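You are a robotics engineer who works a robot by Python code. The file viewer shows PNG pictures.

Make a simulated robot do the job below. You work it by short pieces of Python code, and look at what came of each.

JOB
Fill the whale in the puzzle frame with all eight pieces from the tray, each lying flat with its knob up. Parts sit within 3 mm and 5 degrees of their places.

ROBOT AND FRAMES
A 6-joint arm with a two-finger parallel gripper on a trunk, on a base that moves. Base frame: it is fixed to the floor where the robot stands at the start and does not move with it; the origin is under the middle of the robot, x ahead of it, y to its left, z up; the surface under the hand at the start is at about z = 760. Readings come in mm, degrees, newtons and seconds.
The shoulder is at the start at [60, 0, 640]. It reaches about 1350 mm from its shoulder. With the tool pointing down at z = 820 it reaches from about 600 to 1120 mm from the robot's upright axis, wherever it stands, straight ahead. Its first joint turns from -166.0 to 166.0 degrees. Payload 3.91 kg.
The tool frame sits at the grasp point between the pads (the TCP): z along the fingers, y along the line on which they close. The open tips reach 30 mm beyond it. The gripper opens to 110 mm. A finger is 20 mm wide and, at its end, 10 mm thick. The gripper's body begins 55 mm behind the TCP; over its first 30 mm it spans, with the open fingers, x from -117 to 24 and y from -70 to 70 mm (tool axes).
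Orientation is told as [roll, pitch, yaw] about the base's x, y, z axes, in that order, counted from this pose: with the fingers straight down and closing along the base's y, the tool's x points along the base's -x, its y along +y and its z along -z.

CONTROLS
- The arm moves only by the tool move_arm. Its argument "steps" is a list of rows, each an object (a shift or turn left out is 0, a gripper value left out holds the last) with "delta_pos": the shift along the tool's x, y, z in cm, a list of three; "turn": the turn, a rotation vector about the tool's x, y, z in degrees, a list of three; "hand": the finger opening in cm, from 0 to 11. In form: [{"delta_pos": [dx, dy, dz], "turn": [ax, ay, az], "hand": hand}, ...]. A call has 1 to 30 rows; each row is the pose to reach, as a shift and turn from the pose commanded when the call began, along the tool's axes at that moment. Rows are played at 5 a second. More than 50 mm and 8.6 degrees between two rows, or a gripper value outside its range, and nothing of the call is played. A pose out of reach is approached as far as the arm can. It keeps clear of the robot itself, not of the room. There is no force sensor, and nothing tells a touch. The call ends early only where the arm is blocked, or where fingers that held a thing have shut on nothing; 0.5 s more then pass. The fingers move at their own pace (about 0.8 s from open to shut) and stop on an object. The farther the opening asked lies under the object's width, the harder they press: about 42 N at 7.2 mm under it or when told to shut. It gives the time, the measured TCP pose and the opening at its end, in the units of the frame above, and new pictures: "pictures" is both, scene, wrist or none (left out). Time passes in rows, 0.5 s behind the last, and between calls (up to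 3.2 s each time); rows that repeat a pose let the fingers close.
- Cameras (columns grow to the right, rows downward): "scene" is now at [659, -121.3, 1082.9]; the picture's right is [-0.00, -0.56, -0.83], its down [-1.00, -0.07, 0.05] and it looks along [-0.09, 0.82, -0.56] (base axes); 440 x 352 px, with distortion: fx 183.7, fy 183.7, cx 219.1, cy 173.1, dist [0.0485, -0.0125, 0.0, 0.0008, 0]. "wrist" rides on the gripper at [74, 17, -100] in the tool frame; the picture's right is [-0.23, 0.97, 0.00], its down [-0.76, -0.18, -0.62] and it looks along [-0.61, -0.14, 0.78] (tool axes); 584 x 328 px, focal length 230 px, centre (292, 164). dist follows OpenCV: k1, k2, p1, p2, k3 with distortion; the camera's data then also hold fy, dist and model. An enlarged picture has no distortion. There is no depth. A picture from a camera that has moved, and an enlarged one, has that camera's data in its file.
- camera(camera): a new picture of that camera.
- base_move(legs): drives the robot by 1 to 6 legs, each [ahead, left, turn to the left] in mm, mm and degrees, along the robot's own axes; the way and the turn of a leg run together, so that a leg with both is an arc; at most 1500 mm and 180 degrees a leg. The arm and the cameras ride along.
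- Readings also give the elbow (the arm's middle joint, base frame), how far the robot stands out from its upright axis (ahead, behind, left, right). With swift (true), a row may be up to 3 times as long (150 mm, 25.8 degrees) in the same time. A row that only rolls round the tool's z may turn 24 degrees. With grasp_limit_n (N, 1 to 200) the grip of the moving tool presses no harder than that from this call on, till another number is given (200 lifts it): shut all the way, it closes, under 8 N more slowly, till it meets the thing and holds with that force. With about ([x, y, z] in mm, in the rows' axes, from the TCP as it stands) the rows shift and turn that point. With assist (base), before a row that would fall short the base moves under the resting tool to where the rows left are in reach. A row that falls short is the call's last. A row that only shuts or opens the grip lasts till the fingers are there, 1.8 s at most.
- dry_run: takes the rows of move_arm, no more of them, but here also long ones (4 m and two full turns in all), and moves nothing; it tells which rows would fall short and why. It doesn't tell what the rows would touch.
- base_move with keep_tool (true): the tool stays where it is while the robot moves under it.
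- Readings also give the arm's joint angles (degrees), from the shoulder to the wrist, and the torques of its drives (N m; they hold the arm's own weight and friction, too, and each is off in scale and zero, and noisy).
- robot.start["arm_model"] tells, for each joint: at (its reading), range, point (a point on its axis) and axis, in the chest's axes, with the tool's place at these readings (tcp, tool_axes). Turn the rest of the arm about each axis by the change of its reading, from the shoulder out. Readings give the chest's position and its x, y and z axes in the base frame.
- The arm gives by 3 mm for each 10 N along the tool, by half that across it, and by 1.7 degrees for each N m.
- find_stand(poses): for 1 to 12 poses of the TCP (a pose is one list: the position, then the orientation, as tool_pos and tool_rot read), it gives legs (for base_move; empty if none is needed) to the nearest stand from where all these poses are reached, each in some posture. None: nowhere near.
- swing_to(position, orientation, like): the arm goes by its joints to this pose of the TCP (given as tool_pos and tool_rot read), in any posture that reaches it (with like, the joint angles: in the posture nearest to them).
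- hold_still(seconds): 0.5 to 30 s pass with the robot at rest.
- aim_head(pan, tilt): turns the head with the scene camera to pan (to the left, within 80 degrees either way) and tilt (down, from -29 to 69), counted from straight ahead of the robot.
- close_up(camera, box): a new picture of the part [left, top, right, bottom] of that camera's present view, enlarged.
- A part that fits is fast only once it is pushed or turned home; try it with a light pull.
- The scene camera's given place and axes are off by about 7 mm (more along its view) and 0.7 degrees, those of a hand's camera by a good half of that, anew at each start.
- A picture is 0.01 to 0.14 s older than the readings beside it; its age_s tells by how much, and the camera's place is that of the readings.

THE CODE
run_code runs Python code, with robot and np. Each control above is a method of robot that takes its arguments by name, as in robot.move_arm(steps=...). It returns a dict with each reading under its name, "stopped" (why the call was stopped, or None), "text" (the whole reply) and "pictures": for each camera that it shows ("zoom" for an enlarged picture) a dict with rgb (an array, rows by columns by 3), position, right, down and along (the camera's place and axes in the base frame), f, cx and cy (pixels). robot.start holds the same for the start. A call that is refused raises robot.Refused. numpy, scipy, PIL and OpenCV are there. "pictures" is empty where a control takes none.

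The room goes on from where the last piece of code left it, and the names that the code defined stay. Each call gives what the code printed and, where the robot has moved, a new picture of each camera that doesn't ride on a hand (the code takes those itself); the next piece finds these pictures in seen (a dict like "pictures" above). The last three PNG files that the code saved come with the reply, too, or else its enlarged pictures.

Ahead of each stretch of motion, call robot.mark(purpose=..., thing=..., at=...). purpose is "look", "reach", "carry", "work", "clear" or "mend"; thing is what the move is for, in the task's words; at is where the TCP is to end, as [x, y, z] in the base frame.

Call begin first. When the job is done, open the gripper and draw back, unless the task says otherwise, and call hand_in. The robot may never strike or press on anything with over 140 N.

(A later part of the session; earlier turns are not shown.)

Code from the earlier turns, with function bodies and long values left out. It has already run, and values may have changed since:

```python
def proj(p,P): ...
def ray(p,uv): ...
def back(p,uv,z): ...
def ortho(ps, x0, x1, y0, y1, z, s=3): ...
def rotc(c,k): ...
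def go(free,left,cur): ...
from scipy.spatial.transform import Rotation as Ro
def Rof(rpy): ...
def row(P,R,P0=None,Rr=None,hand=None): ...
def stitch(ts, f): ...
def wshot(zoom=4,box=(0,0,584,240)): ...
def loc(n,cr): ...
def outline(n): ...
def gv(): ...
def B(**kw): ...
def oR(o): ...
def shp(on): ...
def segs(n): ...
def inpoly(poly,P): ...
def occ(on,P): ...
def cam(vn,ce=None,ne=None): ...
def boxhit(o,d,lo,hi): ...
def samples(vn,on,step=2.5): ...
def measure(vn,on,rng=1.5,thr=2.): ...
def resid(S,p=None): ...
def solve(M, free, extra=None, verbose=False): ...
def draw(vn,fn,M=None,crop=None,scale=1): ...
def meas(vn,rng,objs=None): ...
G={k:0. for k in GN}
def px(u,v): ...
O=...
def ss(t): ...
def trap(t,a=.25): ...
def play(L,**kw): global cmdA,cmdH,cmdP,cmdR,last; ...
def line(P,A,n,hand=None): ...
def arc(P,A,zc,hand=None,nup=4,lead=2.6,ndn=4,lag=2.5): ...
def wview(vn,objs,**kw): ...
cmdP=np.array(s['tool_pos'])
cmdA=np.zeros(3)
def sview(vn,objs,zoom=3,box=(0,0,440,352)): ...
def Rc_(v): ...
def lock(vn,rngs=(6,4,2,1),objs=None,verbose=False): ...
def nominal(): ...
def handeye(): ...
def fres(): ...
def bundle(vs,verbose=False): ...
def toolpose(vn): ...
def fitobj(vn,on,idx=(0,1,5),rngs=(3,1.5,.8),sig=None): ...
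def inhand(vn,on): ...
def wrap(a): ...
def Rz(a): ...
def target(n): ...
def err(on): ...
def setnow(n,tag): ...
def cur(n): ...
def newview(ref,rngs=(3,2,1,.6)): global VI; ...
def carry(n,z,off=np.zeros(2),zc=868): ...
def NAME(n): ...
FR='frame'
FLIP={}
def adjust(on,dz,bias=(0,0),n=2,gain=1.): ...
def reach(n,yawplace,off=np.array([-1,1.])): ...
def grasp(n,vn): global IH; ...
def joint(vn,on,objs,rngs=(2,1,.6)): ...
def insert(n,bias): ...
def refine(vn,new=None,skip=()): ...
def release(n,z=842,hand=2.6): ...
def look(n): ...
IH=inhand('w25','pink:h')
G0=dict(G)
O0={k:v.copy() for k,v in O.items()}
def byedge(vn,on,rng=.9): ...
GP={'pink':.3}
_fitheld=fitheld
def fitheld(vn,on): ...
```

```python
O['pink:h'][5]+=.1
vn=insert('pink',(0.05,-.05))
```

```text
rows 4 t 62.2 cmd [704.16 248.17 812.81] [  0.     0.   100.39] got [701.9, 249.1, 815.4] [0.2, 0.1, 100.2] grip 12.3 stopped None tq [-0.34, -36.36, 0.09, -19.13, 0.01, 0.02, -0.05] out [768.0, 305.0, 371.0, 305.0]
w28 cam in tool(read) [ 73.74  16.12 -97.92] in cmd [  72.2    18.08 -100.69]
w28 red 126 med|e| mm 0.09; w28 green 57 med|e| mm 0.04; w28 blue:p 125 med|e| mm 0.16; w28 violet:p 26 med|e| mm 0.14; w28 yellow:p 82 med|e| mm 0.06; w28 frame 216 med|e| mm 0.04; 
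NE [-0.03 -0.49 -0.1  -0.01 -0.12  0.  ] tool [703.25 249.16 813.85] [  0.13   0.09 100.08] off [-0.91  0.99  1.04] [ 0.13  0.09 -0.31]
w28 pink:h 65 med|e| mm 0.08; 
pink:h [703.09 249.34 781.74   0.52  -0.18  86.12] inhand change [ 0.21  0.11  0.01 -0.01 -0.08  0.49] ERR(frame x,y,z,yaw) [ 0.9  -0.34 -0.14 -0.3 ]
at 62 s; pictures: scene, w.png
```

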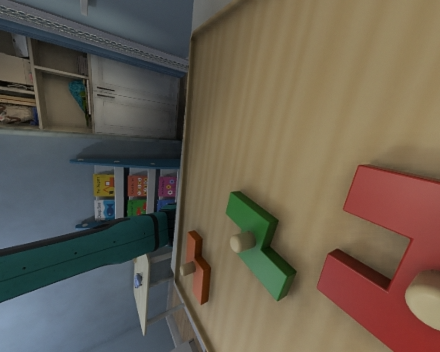

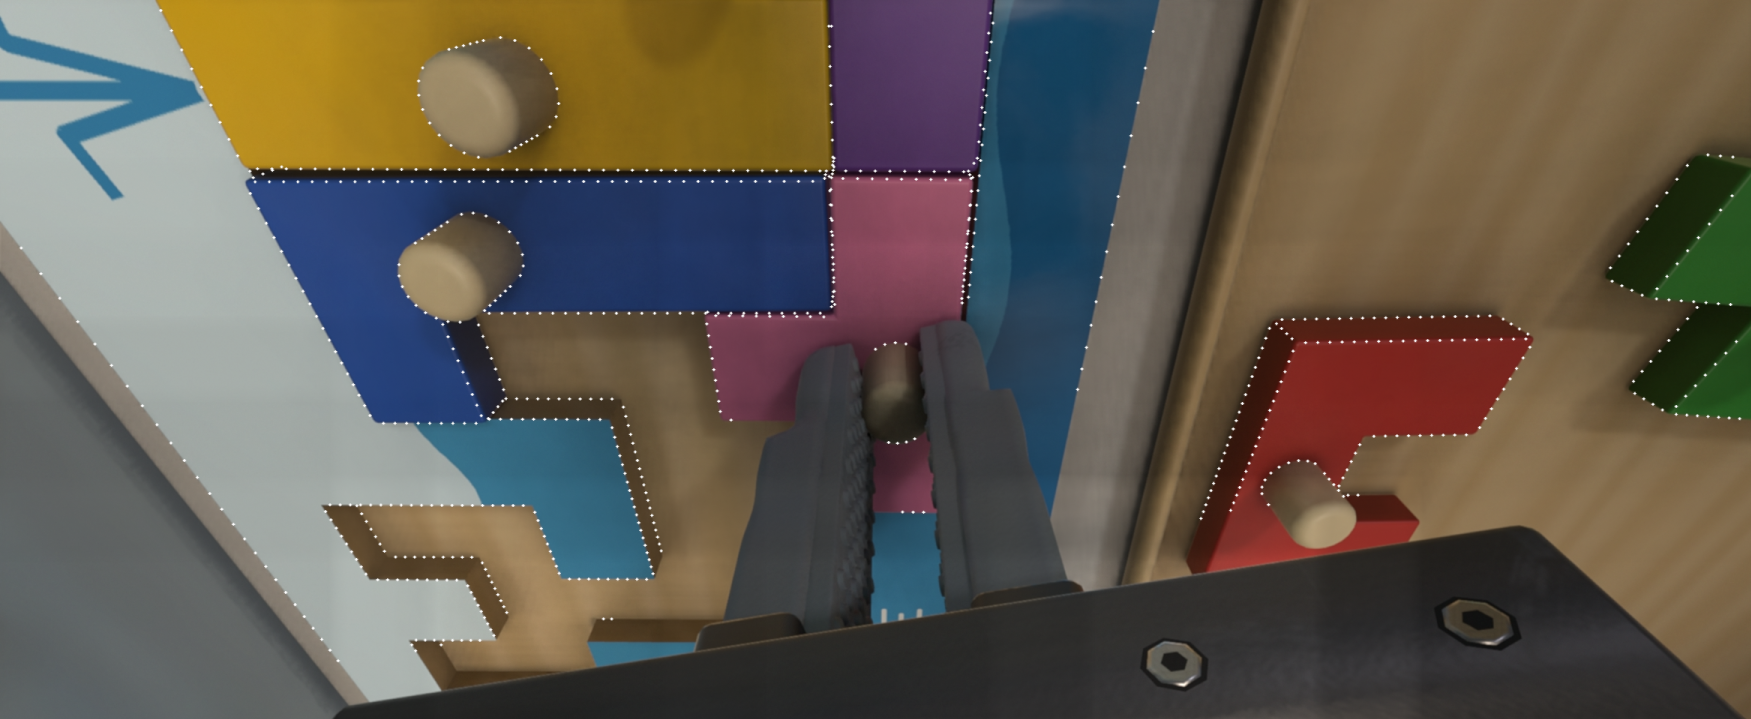

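```python
P=cmdP+Rz(O[FR][5])@[-1.4,0.1,0]
play([(P,cmdA+[0,0,.2],None)])
vn=look('pink')
```

```text
rows 1 t 62.8 cmd [702.77 248.36 812.81] [  0.     0.   100.59] got [701.3, 248.8, 814.0] [0.0, 0.2, 100.5] grip 12.3 stopped None tq [-1.61, -35.76, -0.03, -18.93, -0.01, 0.04, -0.14] out [767.0, 305.0, 371.0, 305.0]
w29 cam in tool(read) [ 73.37  15.87 -98.34] in cmd [ 72.3   17.35 -99.79]
w29 red 113 med|e| mm 0.09; w29 green 57 med|e| mm 0.04; w29 blue:p 126 med|e| mm 0.17; w29 violet:p 26 med|e| mm 0.15; w29 yellow:p 80 med|e| mm 0.07; w29 frame 215 med|e| mm 0.04; 
NE [-0.81 -0.08  0.85  0.07 -0.02  0.1 ] tool [701.95 249.58 813.76] [  0.02   0.16 100.55] off [-0.82  1.22  0.95] [ 0.02  0.16 -0.04]
w29 pink:h 64 med|e| mm 0.05; 
pink:h [701.88 249.74 781.65   0.45  -0.13  86.67] inhand change [ 0.21  0.08  0.    0.04 -0.08  0.58] ERR(frame x,y,z,yaw) [-0.32 -0.02 -0.24  0.25]
at 63 s; pictures: scene, w.png
```

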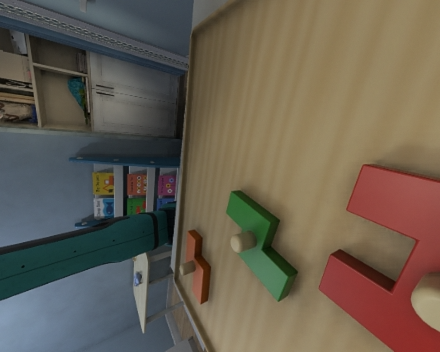

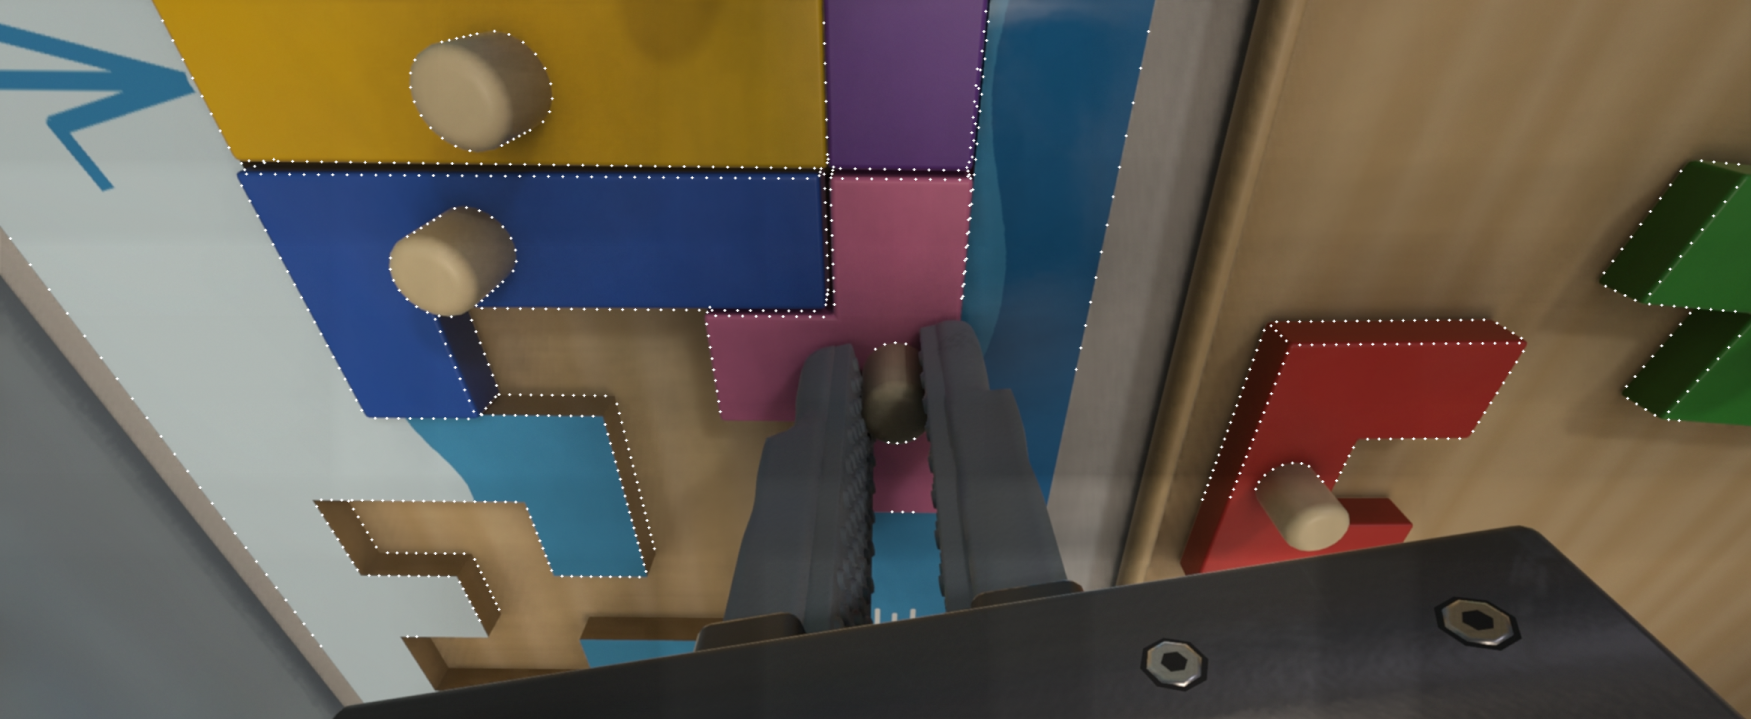

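```python
release('pink')
vn=reach('green',86.4,off=np.array([-1.,1.5]))
```

```text
rows 5 t 64.6 cmd [702.77 248.36 842.  ] [  0.     0.   100.59] got [702.4, 251.0, 843.2] [0.1, 0.2, 100.5] grip 26.5 stopped None tq [0.49, -35.5, -0.03, -20.99, 0.1, 0.02, -0.06] out [767.0, 305.0, 371.0, 305.0]
w30 cam in tool(read) [ 74.14  15.78 -99.31] in cmd [  71.1   15.6 -100.8]
w30 pink:p 109 med|e| mm 0.11; w30 red 173 med|e| mm 0.07; w30 green 103 med|e| mm 0.05; w30 blue:p 166 med|e| mm 0.23; w30 violet:p 24 med|e| mm 0.13; w30 yellow:p 84 med|e| mm 0.05; w30 frame 320 med|e| mm 0.05; 
NE [-1.22 -1.04 -0.49  0.15 -0.06  0.05] tool [702.77 249.95 842.48] [  0.09   0.16 100.58] off [0.   1.59 0.48] [ 0.09  0.16 -0.01]
w30 pink:p 108 med|e| mm 0.09; w30 red 169 med|e| mm 0.07; w30 green 103 med|e| mm 0.04; w30 blue:p 146 med|e| mm 0.12; w30 violet:p 24 med|e| mm 0.13; w30 yellow:p 77 med|e| mm 0.04; w30 frame 320 med|e| mm 0.04; 
NE [-1.25 -0.99 -0.49  0.13 -0.06  0.05]
   placed err teal:p [ 0.16 -0.52 -0.   -0.13]
   placed err violet:p [ 0.03 -0.49 -0.   -0.23]
   placed err yellow:p [-0.63 -0.42 -0.   -0.02]
   placed err blue:p [0.59 0.11 0.   0.31]
   placed err pink:p [-0.39 -0.1   0.    0.22]
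rows 7 t 66.3 cmd [510.66 249.26 832.  ] [ 0.    0.   82.23] got [508.3, 251.7, 833.1] [-0.3, 0.3, 82.3] grip 30.7 stopped None tq [0.25, -19.66, -0.42, -19.42, 0.19, 0.03, -0.06] out [576.0, 305.0, 381.0, 305.0]
w31 cam in tool(read) [ 74.81  15.27 -99.49] in cmd [  72.21   18.37 -100.9 ]
w31 red 80 med|e| mm 0.02; w31 green 143 med|e| mm 0.05; w31 frame 178 med|e| mm 0.06; 
NE [-1.18 -0.05  0.64  0.07 -0.02  0.12] tool [509.41 250.58 833.91] [-0.27  0.16 82.24] off [-1.25  1.32  1.91] [-0.27  0.16  0.01]
w31 green:h 142 med|e| mm 0.05; 
green:h [509.65 250.77 774.86   0.     0.    -7.77] sd [0.05 0.05 0.13]
was [509.66 250.76 774.86   0.     0.    -7.75] rel [  0.4    0.07 -59.05   0.16   0.27 -90.01]
at 66 s; pictures: scene, r.png, w.png
```

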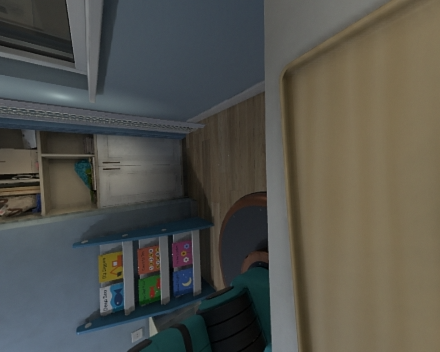

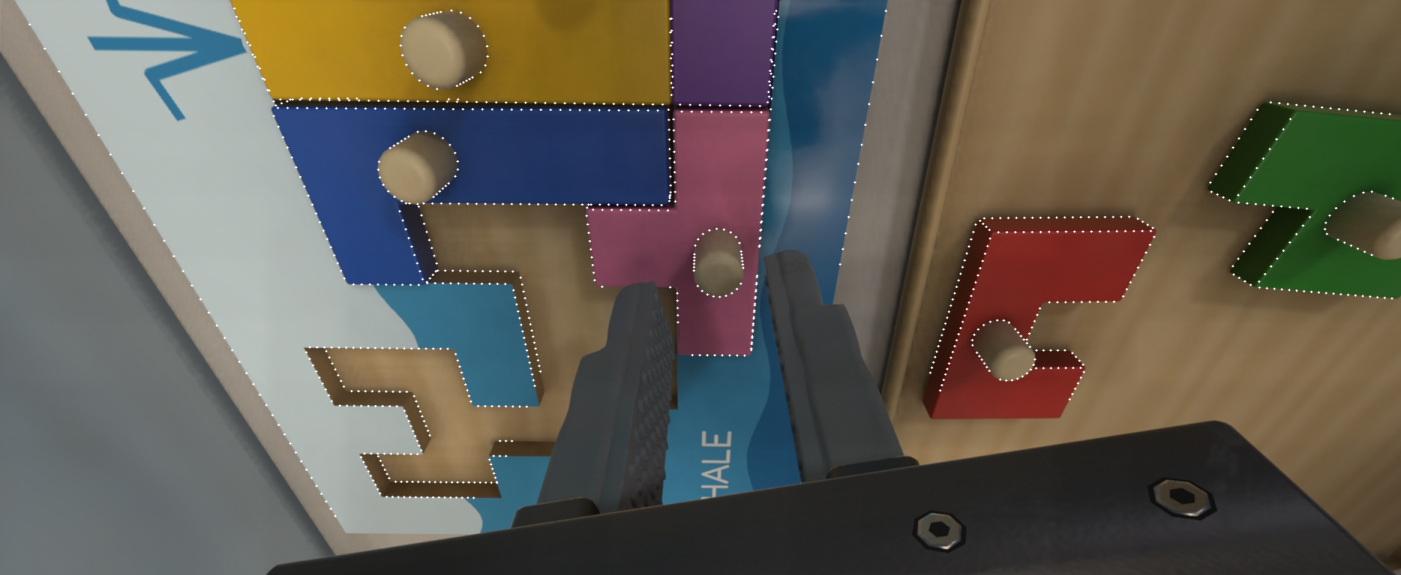

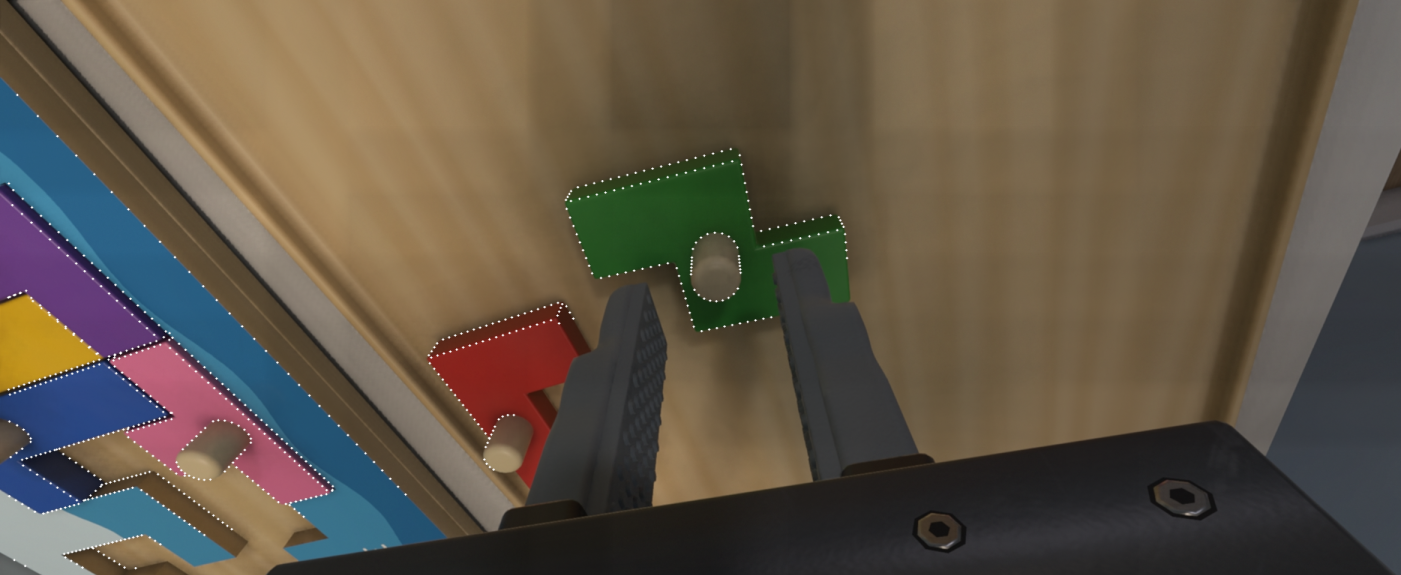

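```python
refine('w30','blue:p')
grasp('green',vn)
carry('green',827.5,off=np.array([-1.5,1.5]),zc=864)
vn=look('green')
```

```text
w30 pink:p 104 med|e| mm 0.08; w30 red 171 med|e| mm 0.07; w30 green 103 med|e| mm 0.04; w30 blue:p 165 med|e| mm 0.07; w30 violet:p 24 med|e| mm 0.13; w30 yellow:p 77 med|e| mm 0.02; w30 frame 321 med|e| mm 0.04; 
NE [-1.25 -1.04 -0.51  0.15 -0.06  0.05]
   placed err teal:p [ 0.16 -0.52 -0.   -0.13]
   placed err violet:p [ 0.02 -0.48 -0.   -0.24]
   placed err yellow:p [-0.63 -0.43 -0.   -0.02]
   placed err blue:p [ 0.52 -0.02  0.    0.45]
   placed err pink:p [-0.4  -0.11  0.    0.22]
rows 6 t 68.5 cmd [510.9  249.46 805.75] [ 0.    0.   82.23] got [508.5, 249.7, 807.3] [0.0, -0.1, 82.2] grip 12.2 stopped None tq [0.8, -19.56, 0.71, -18.66, 0.21, -0.03, -0.17] out [579.0, 305.0, 380.0, 305.0]
w32 cam in tool(read) [ 72.95  15.82 -98.43] in cmd [ 73.2   18.27 -99.85]
w32 red 97 med|e| mm 0.11; w32 green:h 87 med|e| mm 0.08; w32 frame 92 med|e| mm 0.05; 
NE [-0.85 -0.7   0.59  0.1   0.07 -0.  ] tool [509.51 249.84 806.96] [ 0.03 -0.2  82.23] off [-1.39  0.38  1.2 ] [ 0.03 -0.2  -0.  ]
w32 red 97 med|e| mm 0.09; w32 green:h 86 med|e| mm 0.04; w32 frame 92 med|e| mm 0.05; 
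green:h [510.   250.86 774.86   0.     0.    -7.79] NE [-0.53 -0.48  0.29  0.06  0.05 -0.02]
IH [  0.72  -0.06 -31.8   -0.16  -0.   -90.  ]
[756.4  257.26 827.5 ] 86.42002942478877 14
rows 14 t 71.8 cmd [756.4  257.26 827.5 ] [ 0.    0.   86.42] got [752.9, 260.0, 828.4] [-0.1, -0.1, 86.4] grip 12.2 stopped None tq [-0.44, -40.97, 0.34, -20.4, 0.21, -0.17, -0.15] out [817.0, 305.0, 384.0, 305.0]
w33 cam in tool(read) [ 74.53  16.57 -98.86] in cmd [ 72.18  20.43 -99.6 ]
w33 pink:p 111 med|e| mm 0.04; w33 red 163 med|e| mm 0.09; w33 blue:p 136 med|e| mm 0.05; w33 violet:p 1 med|e| mm 0.13; w33 yellow:p 61 med|e| mm 0.02; w33 frame 131 med|e| mm 0.06; 
NE [ 0.75  0.15  0.63  0.09 -0.11  0.05] tool [754.77 259.43 828.44] [-0.23 -0.15 86.31] off [-1.63  2.17  0.94] [-0.23 -0.15 -0.11]
w33 green:h 86 med|e| mm 0.06; 
green:h [754.94 260.21 796.65  -0.03  -0.3   -3.71] inhand change [-0.02  0.07  0.01 -0.02 -0.07 -0.02] ERR(frame x,y,z,yaw) [-0.11  0.72 14.77 -0.13]
at 72 s; pictures: scene, g.png, w.png
```

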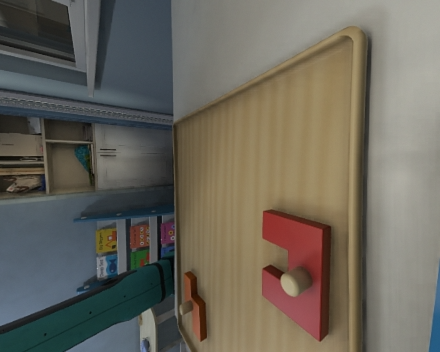

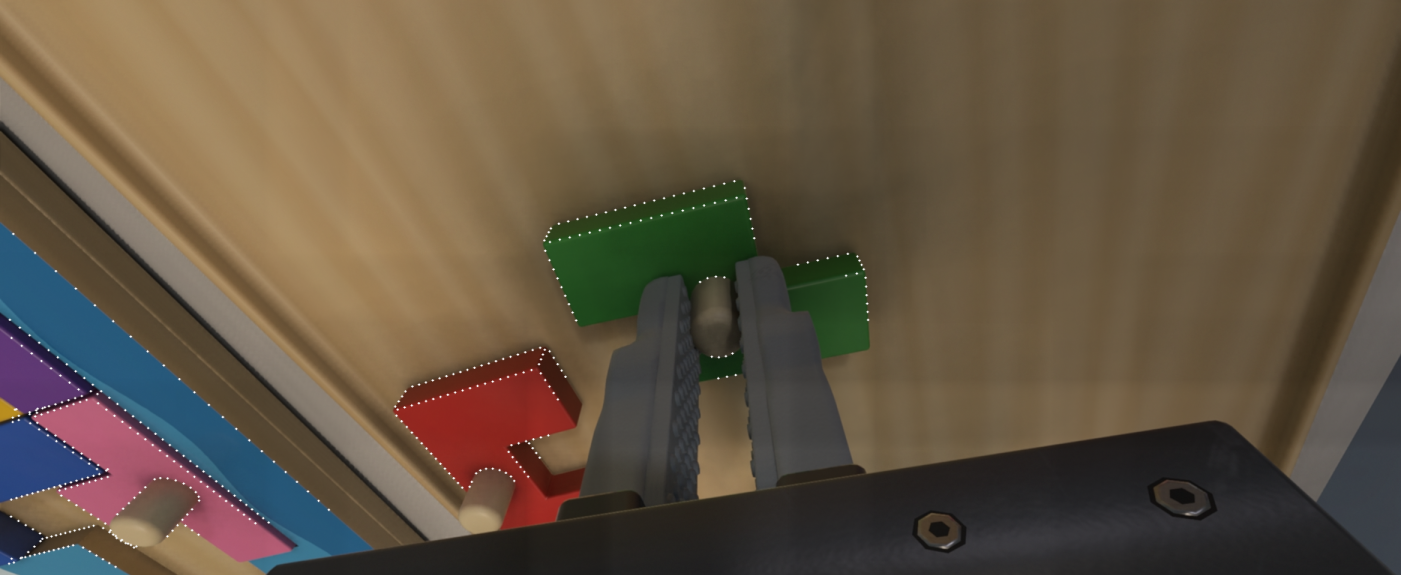

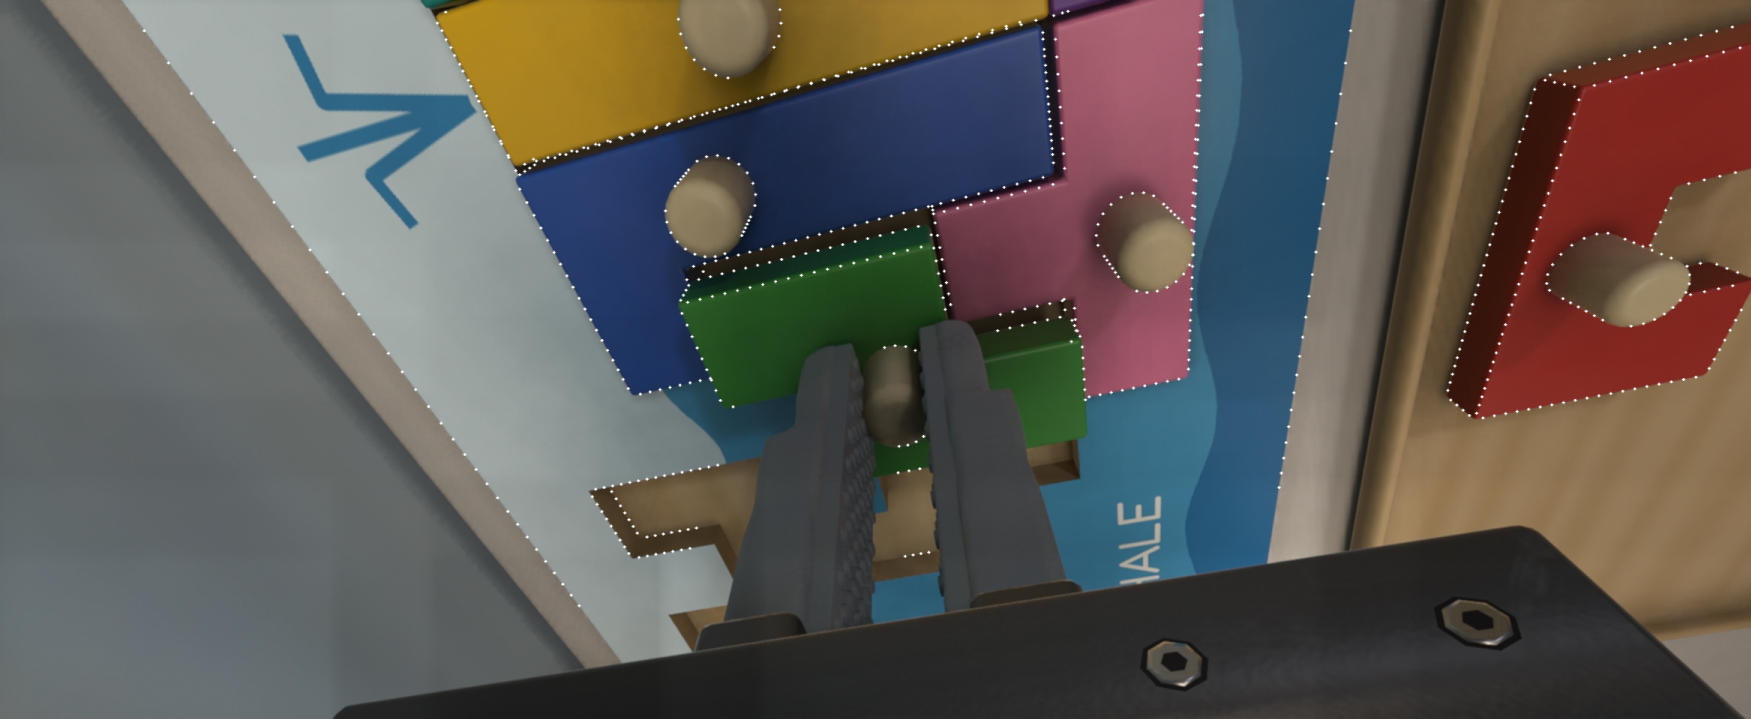

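```python
vn=insert('green',(-.35,-.05))
```

```text
rows 5 t 73.1 cmd [756.11 256.51 812.53] [ 0.    0.   86.55] got [753.4, 257.9, 815.3] [-0.1, -0.1, 86.4] grip 12.2 stopped None tq [-0.75, -39.34, -0.01, -19.31, 0.19, -0.06, -0.09] out [818.0, 305.0, 382.0, 305.0]
w34 cam in tool(read) [ 73.73  16.62 -97.66] in cmd [  72.63   19.78 -100.27]
w34 pink:p 102 med|e| mm 0.10; w34 red 131 med|e| mm 0.08; w34 teal:p 8 med|e| mm 0.16; w34 blue:p 125 med|e| mm 0.17; w34 violet:p 7 med|e| mm 0.18; w34 yellow:p 70 med|e| mm 0.07; w34 frame 106 med|e| mm 0.02; 
NE [-0.02 -0.12  0.29  0.05 -0.05  0.08] tool [754.63 257.82 813.8 ] [-0.22 -0.09 86.3 ] off [-1.48  1.32  1.26] [-0.22 -0.09 -0.25]
w34 green:h 48 med|e| mm 0.20; 
green:h [754.19 258.49 782.08  -0.14  -0.26  -1.56] inhand change [-0.14  0.66  0.08 -0.06 -0.04  2.14] ERR(frame x,y,z,yaw) [-0.75 -1.04  0.2   2.03]
at 73 s; pictures: scene, w.png
```

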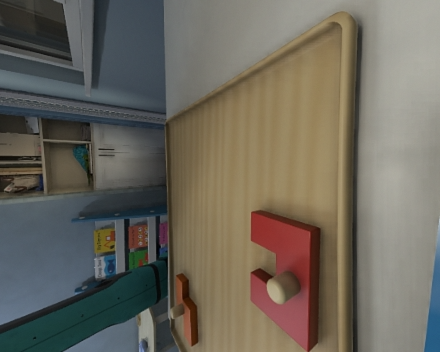

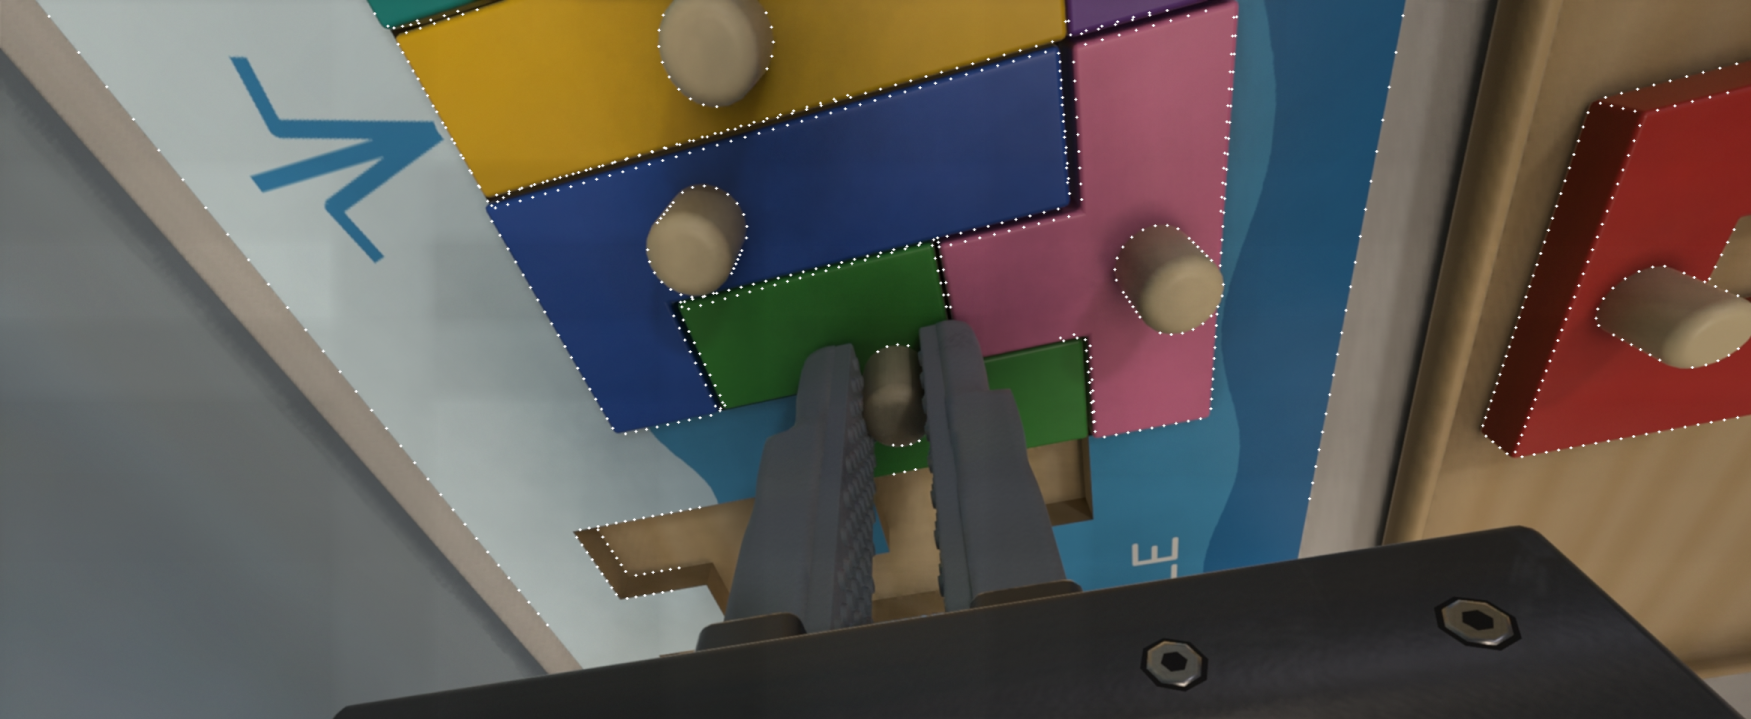

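```python
def fitheld(vn,on,sz=.15,st=.4):
    tp,ta=toolpose(vn);Rt=Ro.from_euler('xyz',ta,degrees=True).as_matrix()
    O[on][:3]=tp+Rt@IH[:3];O[on][3:]=Ro.from_matrix(Rt@oR(IH)).as_euler('xyz',degrees=True)
    print('by hand pose',err(on))
    ex=lambda: ((inhand(vn,on)-IH)[:5])/[1,1,sz,st,st]
    rs=(.35,.3) if err(on)[2]<8 else (1,.5,.3)
    for rng in rs:
        solve(meas(vn,rng,[on]),[([(O[on],i)],None,20) for i in range(6)],extra=ex,verbose=rng==.3)
    print(on,O[on],'inhand change',wrap(inhand(vn,on)-IH),'ERR(frame x,y,z,yaw)',err(on))
fitheld(vn,'green:h');e=err('green:h');assert np.abs(e).max()<1.2
release('green')
FLIP['orange']=180
vn=reach('orange',-94,off=np.array([-1.,1.5]))
```

```text
by hand pose [-0.09 -0.9   0.12 -0.12]
w34 green:h 52 med|e| mm 0.10; 
green:h [754.77 258.63 782.05  -0.16  -0.31  -3.46] inhand change [ 0.04  0.1   0.05 -0.08 -0.09  0.24] ERR(frame x,y,z,yaw) [-0.18 -0.87  0.17  0.13]
rows 5 t 74.8 cmd [756.11 256.51 842.  ] [ 0.    0.   86.55] got [754.9, 258.0, 843.7] [0.0, 0.0, 86.4] grip 26.3 stopped None tq [-0.17, -40.3, 0.2, -20.72, 0.01, -0.12, -0.05] out [818.0, 305.0, 383.0, 305.0]
w35 cam in tool(read) [ 74.07  16.28 -99.5 ] in cmd [  72.61   17.78 -101.2 ]
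w35 pink:p 118 med|e| mm 0.10; w35 red 182 med|e| mm 0.07; w35 green:p 111 med|e| mm 0.09; w35 blue:p 152 med|e| mm 0.17; w35 violet:p 1 med|e| mm 0.21; w35 yellow:p 60 med|e| mm 0.09; w35 frame 197 med|e| mm 0.06; 
NE [-0.3   0.39 -0.73  0.09 -0.04  0.01] tool [756.12 258.21 843.11] [-0.15 -0.09 86.34] off [0.01 1.71 1.11] [-0.15 -0.09 -0.22]
w35 pink:p 108 med|e| mm 0.09; w35 red 182 med|e| mm 0.07; w35 green:p 111 med|e| mm 0.05; w35 blue:p 139 med|e| mm 0.08; w35 violet:p 1 med|e| mm 0.21; w35 yellow:p 60 med|e| mm 0.04; w35 frame 193 med|e| mm 0.06; 
NE [-0.27  0.42 -0.74  0.07 -0.02  0.02]
   placed err teal:p [ 0.16 -0.52 -0.   -0.13]
   placed err violet:p [ 0.02 -0.47 -0.   -0.24]
   placed err yellow:p [-0.6  -0.37 -0.   -0.02]
   placed err blue:p [ 0.53 -0.14  0.    0.41]
   placed err pink:p [-0.38 -0.15  0.    0.19]
   placed err green:p [-0.14 -0.86  0.   -0.14]
rows 14 t 78.0 cmd [419.02 150.9  832.  ] [0.   0.   2.01] got [416.5, 151.8, 835.0] [-0.1, 0.0, 1.8] grip 30.4 stopped None tq [-1.06, -6.84, -0.03, -20.47, -0.06, -0.31, -0.15] out [540.0, 305.0, 305.0, 305.0]
w36 cam in tool(read) [ 71.85  15.39 -98.93] in cmd [  74.28   16.82 -101.9 ]
w36 orange 142 med|e| mm 0.05; 
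NE [-0.52  2.33 -0.54  0.13 -0.06  0.  ] tool [418.19 151.79 834.03] [-0.16 -0.05  1.82] off [-0.84  0.89  2.03] [-0.16 -0.05 -0.19]
w36 orange:h 142 med|e| mm 0.05; 
orange:h [418.02 152.4  774.86   0.     0.     2.43] sd [0.05 0.05 0.12]
was [418.02 152.4  774.86   0.     0.     2.43] rel [ -0.19   0.78 -59.16   0.16   0.05   0.61]
at 78 s; pictures: scene, r.png, w.png
```

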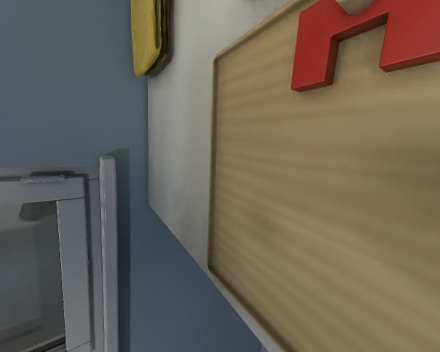

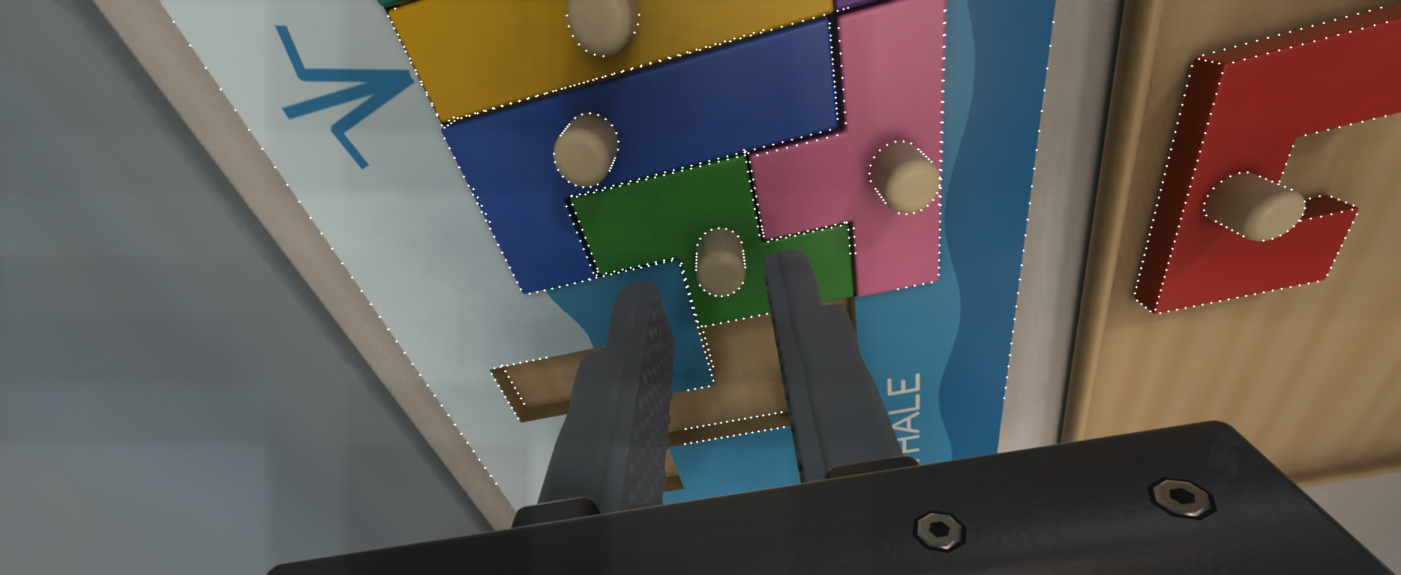

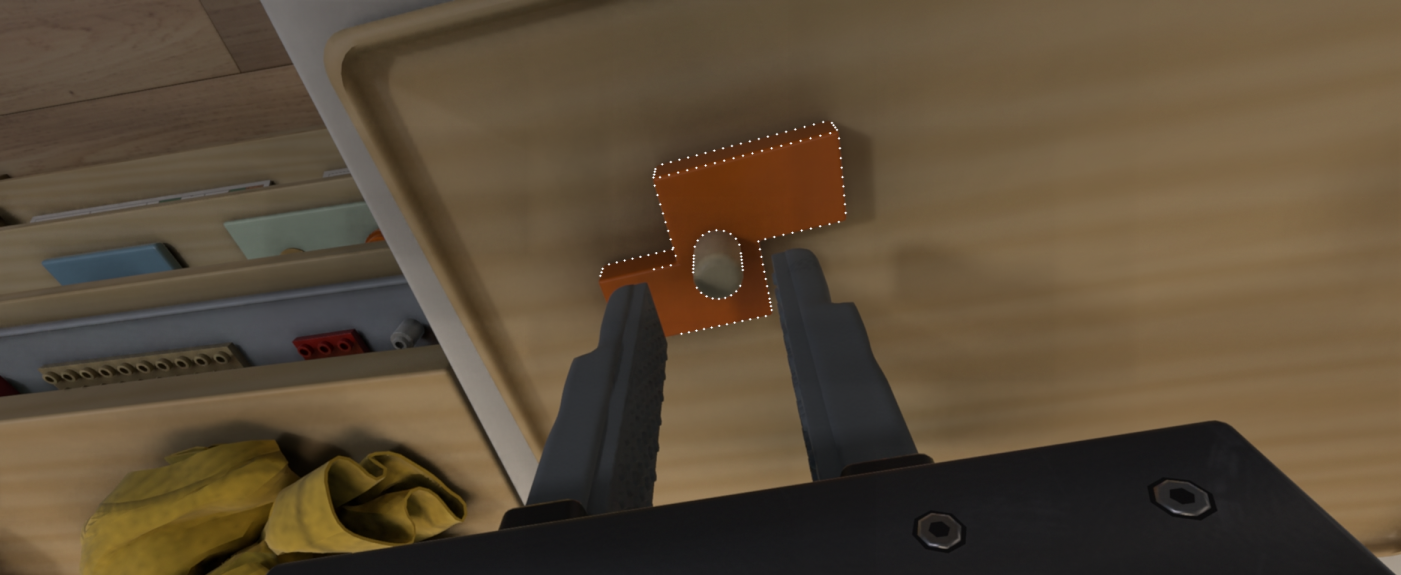

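```python
grasp('orange',vn)
carry('orange',827.5,off=np.array([-1.,1.7]),zc=864)
vn=look('orange')
```

```text
rows 6 t 80.1 cmd [418.86 151.52 805.63] [0.   0.   2.01] got [416.8, 153.1, 808.9] [-0.2, 0.1, 1.9] grip 12.2 stopped None tq [-0.86, -7.4, 0.7, -18.94, 0.0, -0.29, -0.09] out [540.0, 305.0, 305.0, 305.0]
w37 cam in tool(read) [ 72.31  17.85 -99.84] in cmd [  74.1    20.   -103.17]
w37 orange:h 77 med|e| mm 0.08; 
NE [ 0.25 -0.42 -1.57 -0.25  0.04  0.  ] tool [418.52 152.66 807.67] [-0.62  0.26  1.8 ] off [-0.34  1.14  2.04] [-0.62  0.26 -0.21]
w37 orange:h 79 med|e| mm 0.08; 
orange:h [417.91 153.   774.86   0.     0.     2.37] NE [ 0.   -0.   -1.31 -0.01 -0.    0.  ]
IH [ -0.25   0.16 -33.08   0.39  -0.21   0.57]
[759.08 309.52 827.5 ] -94.14906123718032 20
rows 20 t 84.7 cmd [759.08 309.52 827.5 ] [  0.     0.   -94.15] got [757.4, 311.1, 829.6] [0.2, 0.1, -94.0] grip 12.2 stopped None tq [-0.27, -42.98, 0.38, -19.21, -0.18, -0.07, -0.22] out [842.0, 305.0, 411.0, 305.0]
w38 cam in tool(read) [ 73.29  18.08 -97.91] in cmd [  74.61   15.76 -100.2 ]
w38 pink:p 15 med|e| mm 0.09; w38 red 196 med|e| mm 0.07; w38 green:p 9 med|e| mm 0.04; w38 blue:p 17 med|e| mm 0.18; w38 frame 231 med|e| mm 0.03; 
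NE [ 0.82  1.1  -0.13  0.06  0.08  0.02] tool [758.38 311.45 828.07] [ -0.02   0.11 -94.09] off [-0.7   1.92  0.57] [-0.02  0.11  0.06]
by hand pose [ 0.27  0.31 13.11  0.06]
w38 orange:h 85 med|e| mm 0.10; 
orange:h [758.43 311.74 795.04   0.49  -0.14 -93.48] inhand change [ 0.02 -0.11  0.04  0.13 -0.04  0.04] ERR(frame x,y,z,yaw) [ 0.16  0.29 13.15  0.1 ]
at 85 s; pictures: scene, g.png, w.png
```

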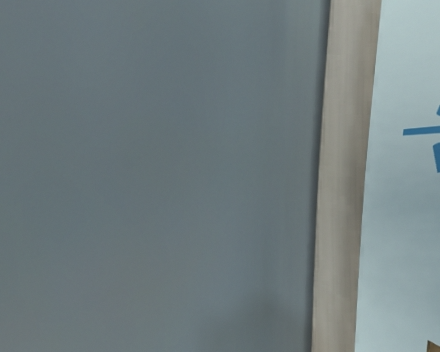

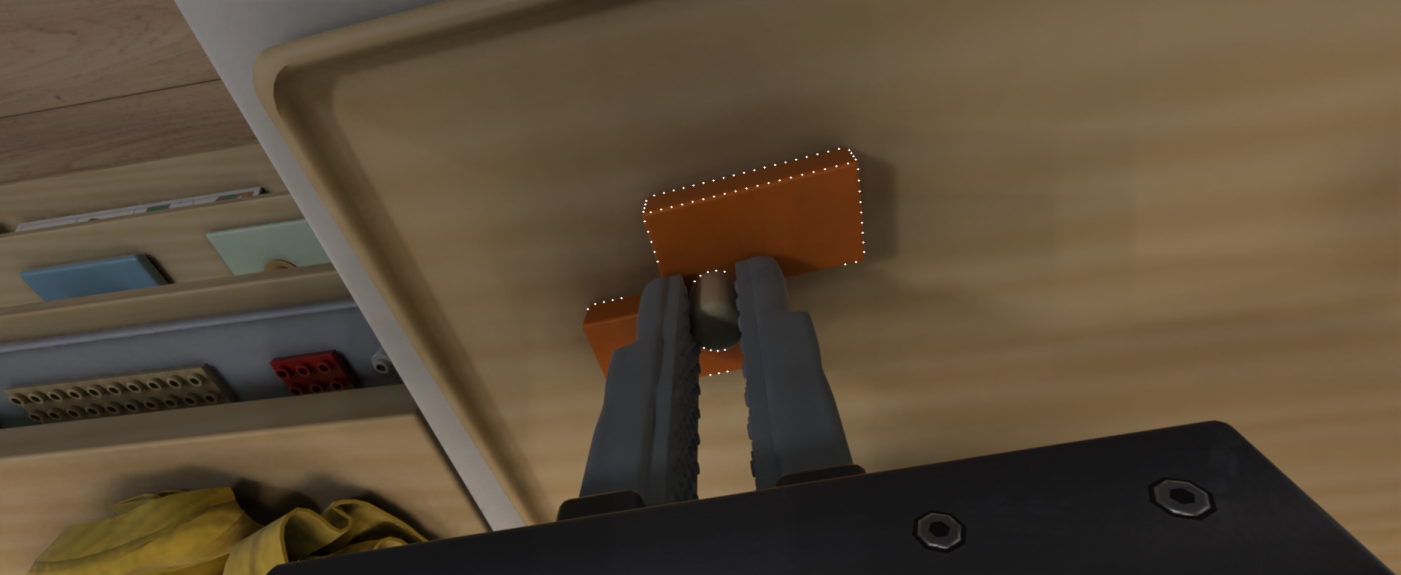

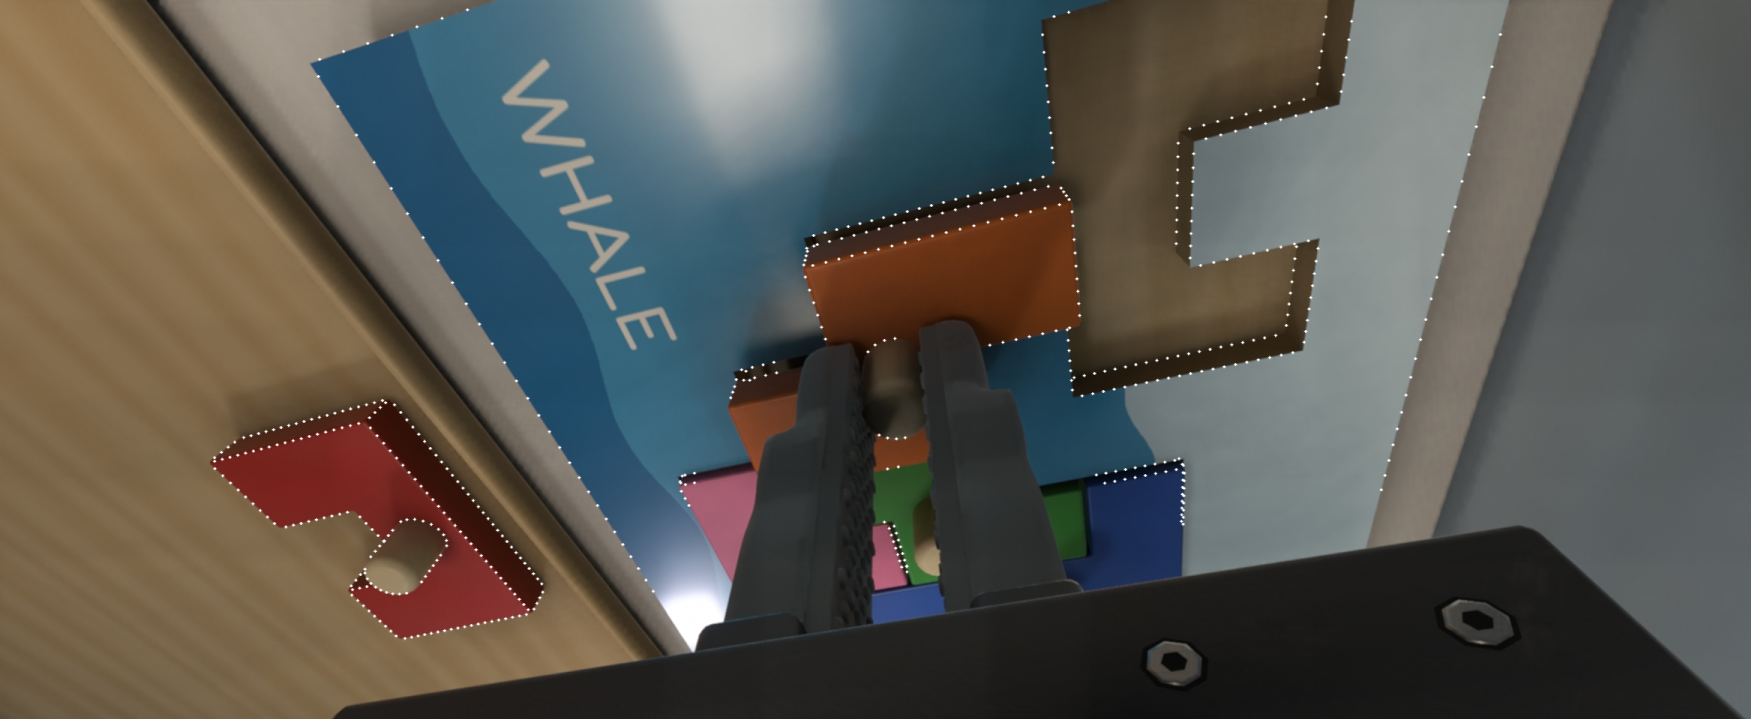

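```python
fitheld(vn,'orange:h',sz=.5);byedge(vn,'orange:h',.5);IH=inhand(vn,'orange:h')
vn=insert('orange',(-.3,.15))
```

```text
by hand pose [ 0.27  0.31 13.11  0.06]
w38 orange:h 85 med|e| mm 0.10; 
orange:h [758.44 311.78 795.16   0.47  -0.16 -93.48] inhand change [-0.02 -0.11  0.17  0.11 -0.07  0.04] ERR(frame x,y,z,yaw) [ 0.16  0.33 13.28  0.1 ]
w38 {('bot', 'x', -26): (-0.06, 19), ('bot', 'x', 1): (-0.04, 4), ('top', 'x', -25): (-0.24, 19), ('top', 'x', -1): (0.12, 7), ('top', 'x', 25): (0.1, 2), ('top', 'y', -13): (0.02, 6), ('top', 'y', 39): (-0.07, 9)}
rows 5 t 86.1 cmd [758.61 309.37 814.02] [  0.     0.   -94.25] got [756.1, 310.8, 816.2] [0.2, 0.1, -94.0] grip 12.2 stopped None tq [-0.38, -42.01, -0.63, -19.82, -0.09, 0.17, -0.09] out [841.0, 305.0, 410.0, 305.0]
w39 cam in tool(read) [ 73.69  18.06 -98.51] in cmd [  74.83   14.79 -100.88]
w39 pink:p 8 med|e| mm 0.11; w39 red 169 med|e| mm 0.08; w39 green:p 3 med|e| mm 0.04; w39 blue:p 11 med|e| mm 0.25; w39 frame 219 med|e| mm 0.03; 
NE [ 1.17  0.31 -0.15  0.03  0.04 -0.  ] tool [757.43 310.85 815.18] [  0.01   0.15 -94.11] off [-1.18  1.48  1.16] [0.01 0.15 0.14]
by hand pose [-0.73 -0.3   0.39  0.08]
w39 orange:h 39 med|e| mm 0.04; 
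orange:h [757.53 311.06 782.28   0.56  -0.14 -93.34] inhand change [ 0.14  0.03  0.01  0.05 -0.01  0.16] ERR(frame x,y,z,yaw) [-0.7  -0.44  0.39  0.24]
at 86 s; pictures: scene, w.png
```

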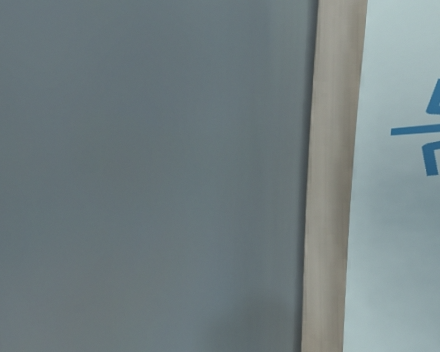

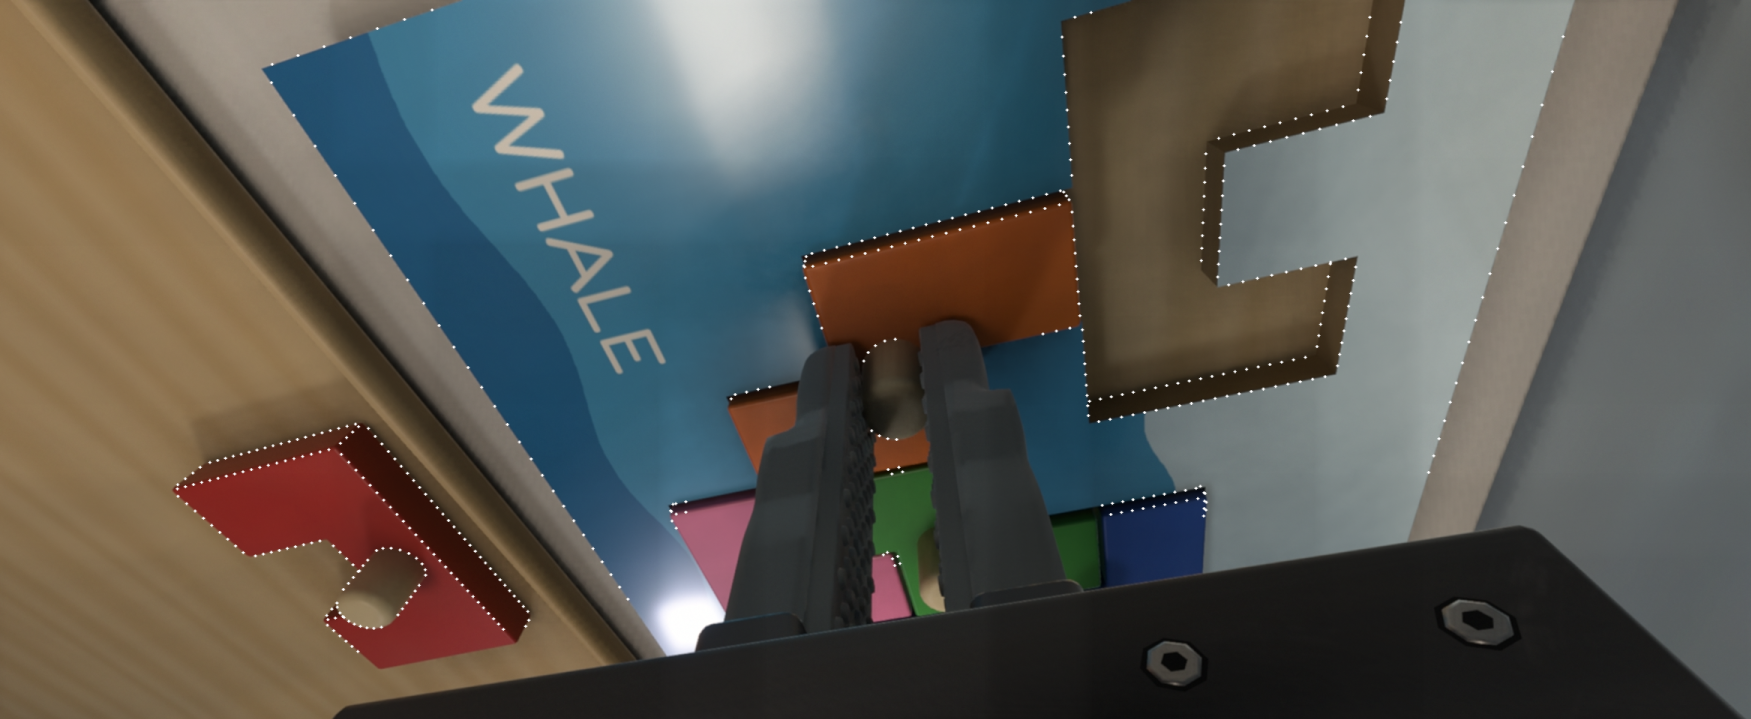

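```python
release('orange')
vn=reach('red',86.4,off=np.array([-1.2,1.8]))
```

```text
rows 5 t 88.0 cmd [758.61 309.37 842.  ] [  0.     0.   -94.25] got [755.8, 311.6, 844.4] [0.1, 0.1, -94.0] grip 26.1 stopped None tq [0.27, -42.81, 0.5, -20.29, -0.06, 0.08, -0.08] out [841.0, 305.0, 410.0, 305.0]
w40 cam in tool(read) [ 72.29  16.58 -98.45] in cmd [  74.21   13.13 -101.  ]
w40 pink:p 26 med|e| mm 0.21; w40 red 199 med|e| mm 0.08; w40 green:p 51 med|e| mm 0.08; w40 blue:p 32 med|e| mm 0.05; w40 orange:p 106 med|e| mm 0.07; w40 frame 233 med|e| mm 0.04; 
NE [ 2.78  1.16 -0.1  -0.02 -0.03  0.02] tool [757.02 311.17 843.42] [ -0.08   0.07 -94.11] off [-1.59  1.81  1.42] [-0.08  0.07  0.14]
w40 pink:p 26 med|e| mm 0.19; w40 red 198 med|e| mm 0.08; w40 green:p 47 med|e| mm 0.05; w40 blue:p 32 med|e| mm 0.04; w40 orange:p 100 med|e| mm 0.04; w40 frame 228 med|e| mm 0.04; 
NE [ 2.82  1.13 -0.11 -0.01 -0.02  0.02]
   placed err teal:p [ 0.16 -0.52 -0.   -0.13]
   placed err violet:p [ 0.02 -0.47 -0.   -0.24]
   placed err yellow:p [-0.6  -0.37 -0.   -0.02]
   placed err blue:p [ 0.55 -0.14  0.    0.4 ]
   placed err pink:p [-0.37 -0.17  0.    0.17]
   placed err green:p [-0.12 -0.88  0.   -0.14]
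   placed err orange:p [-0.6  -0.45  0.    0.22]
rows 6 t 89.8 cmd [607.2  287.97 832.  ] [  0.    0.  -92.3] got [604.1, 288.2, 832.2] [0.1, 0.0, -92.7] grip 30.2 stopped None tq [-0.09, -28.28, 0.25, -20.17, -0.06, 0.09, -0.17] out [691.0, 305.0, 389.0, 305.0]
w41 cam in tool(read) [ 74.75  16.37 -98.97] in cmd [ 74.74  13.61 -99.2 ]
w41 red 136 med|e| mm 0.07; w41 frame 85 med|e| mm 0.02; 
NE [ 2.28  0.02 -0.12 -0.    0.05  0.04] tool [605.19 288.9  831.75] [ -0.03  -0.06 -92.62] off [-2.01  0.94 -0.25] [-0.03 -0.06 -0.31]
w41 red:h 136 med|e| mm 0.07; 
red:h [606.01 289.77 774.86   0.     0.    -2.3 ] sd [0.06 0.06 0.16]
was [606.   289.77 774.86   0.     0.    -2.28] rel [ -0.97   0.81 -56.89   0.06  -0.03  90.31]
at 90 s; pictures: scene, r.png, w.png
```

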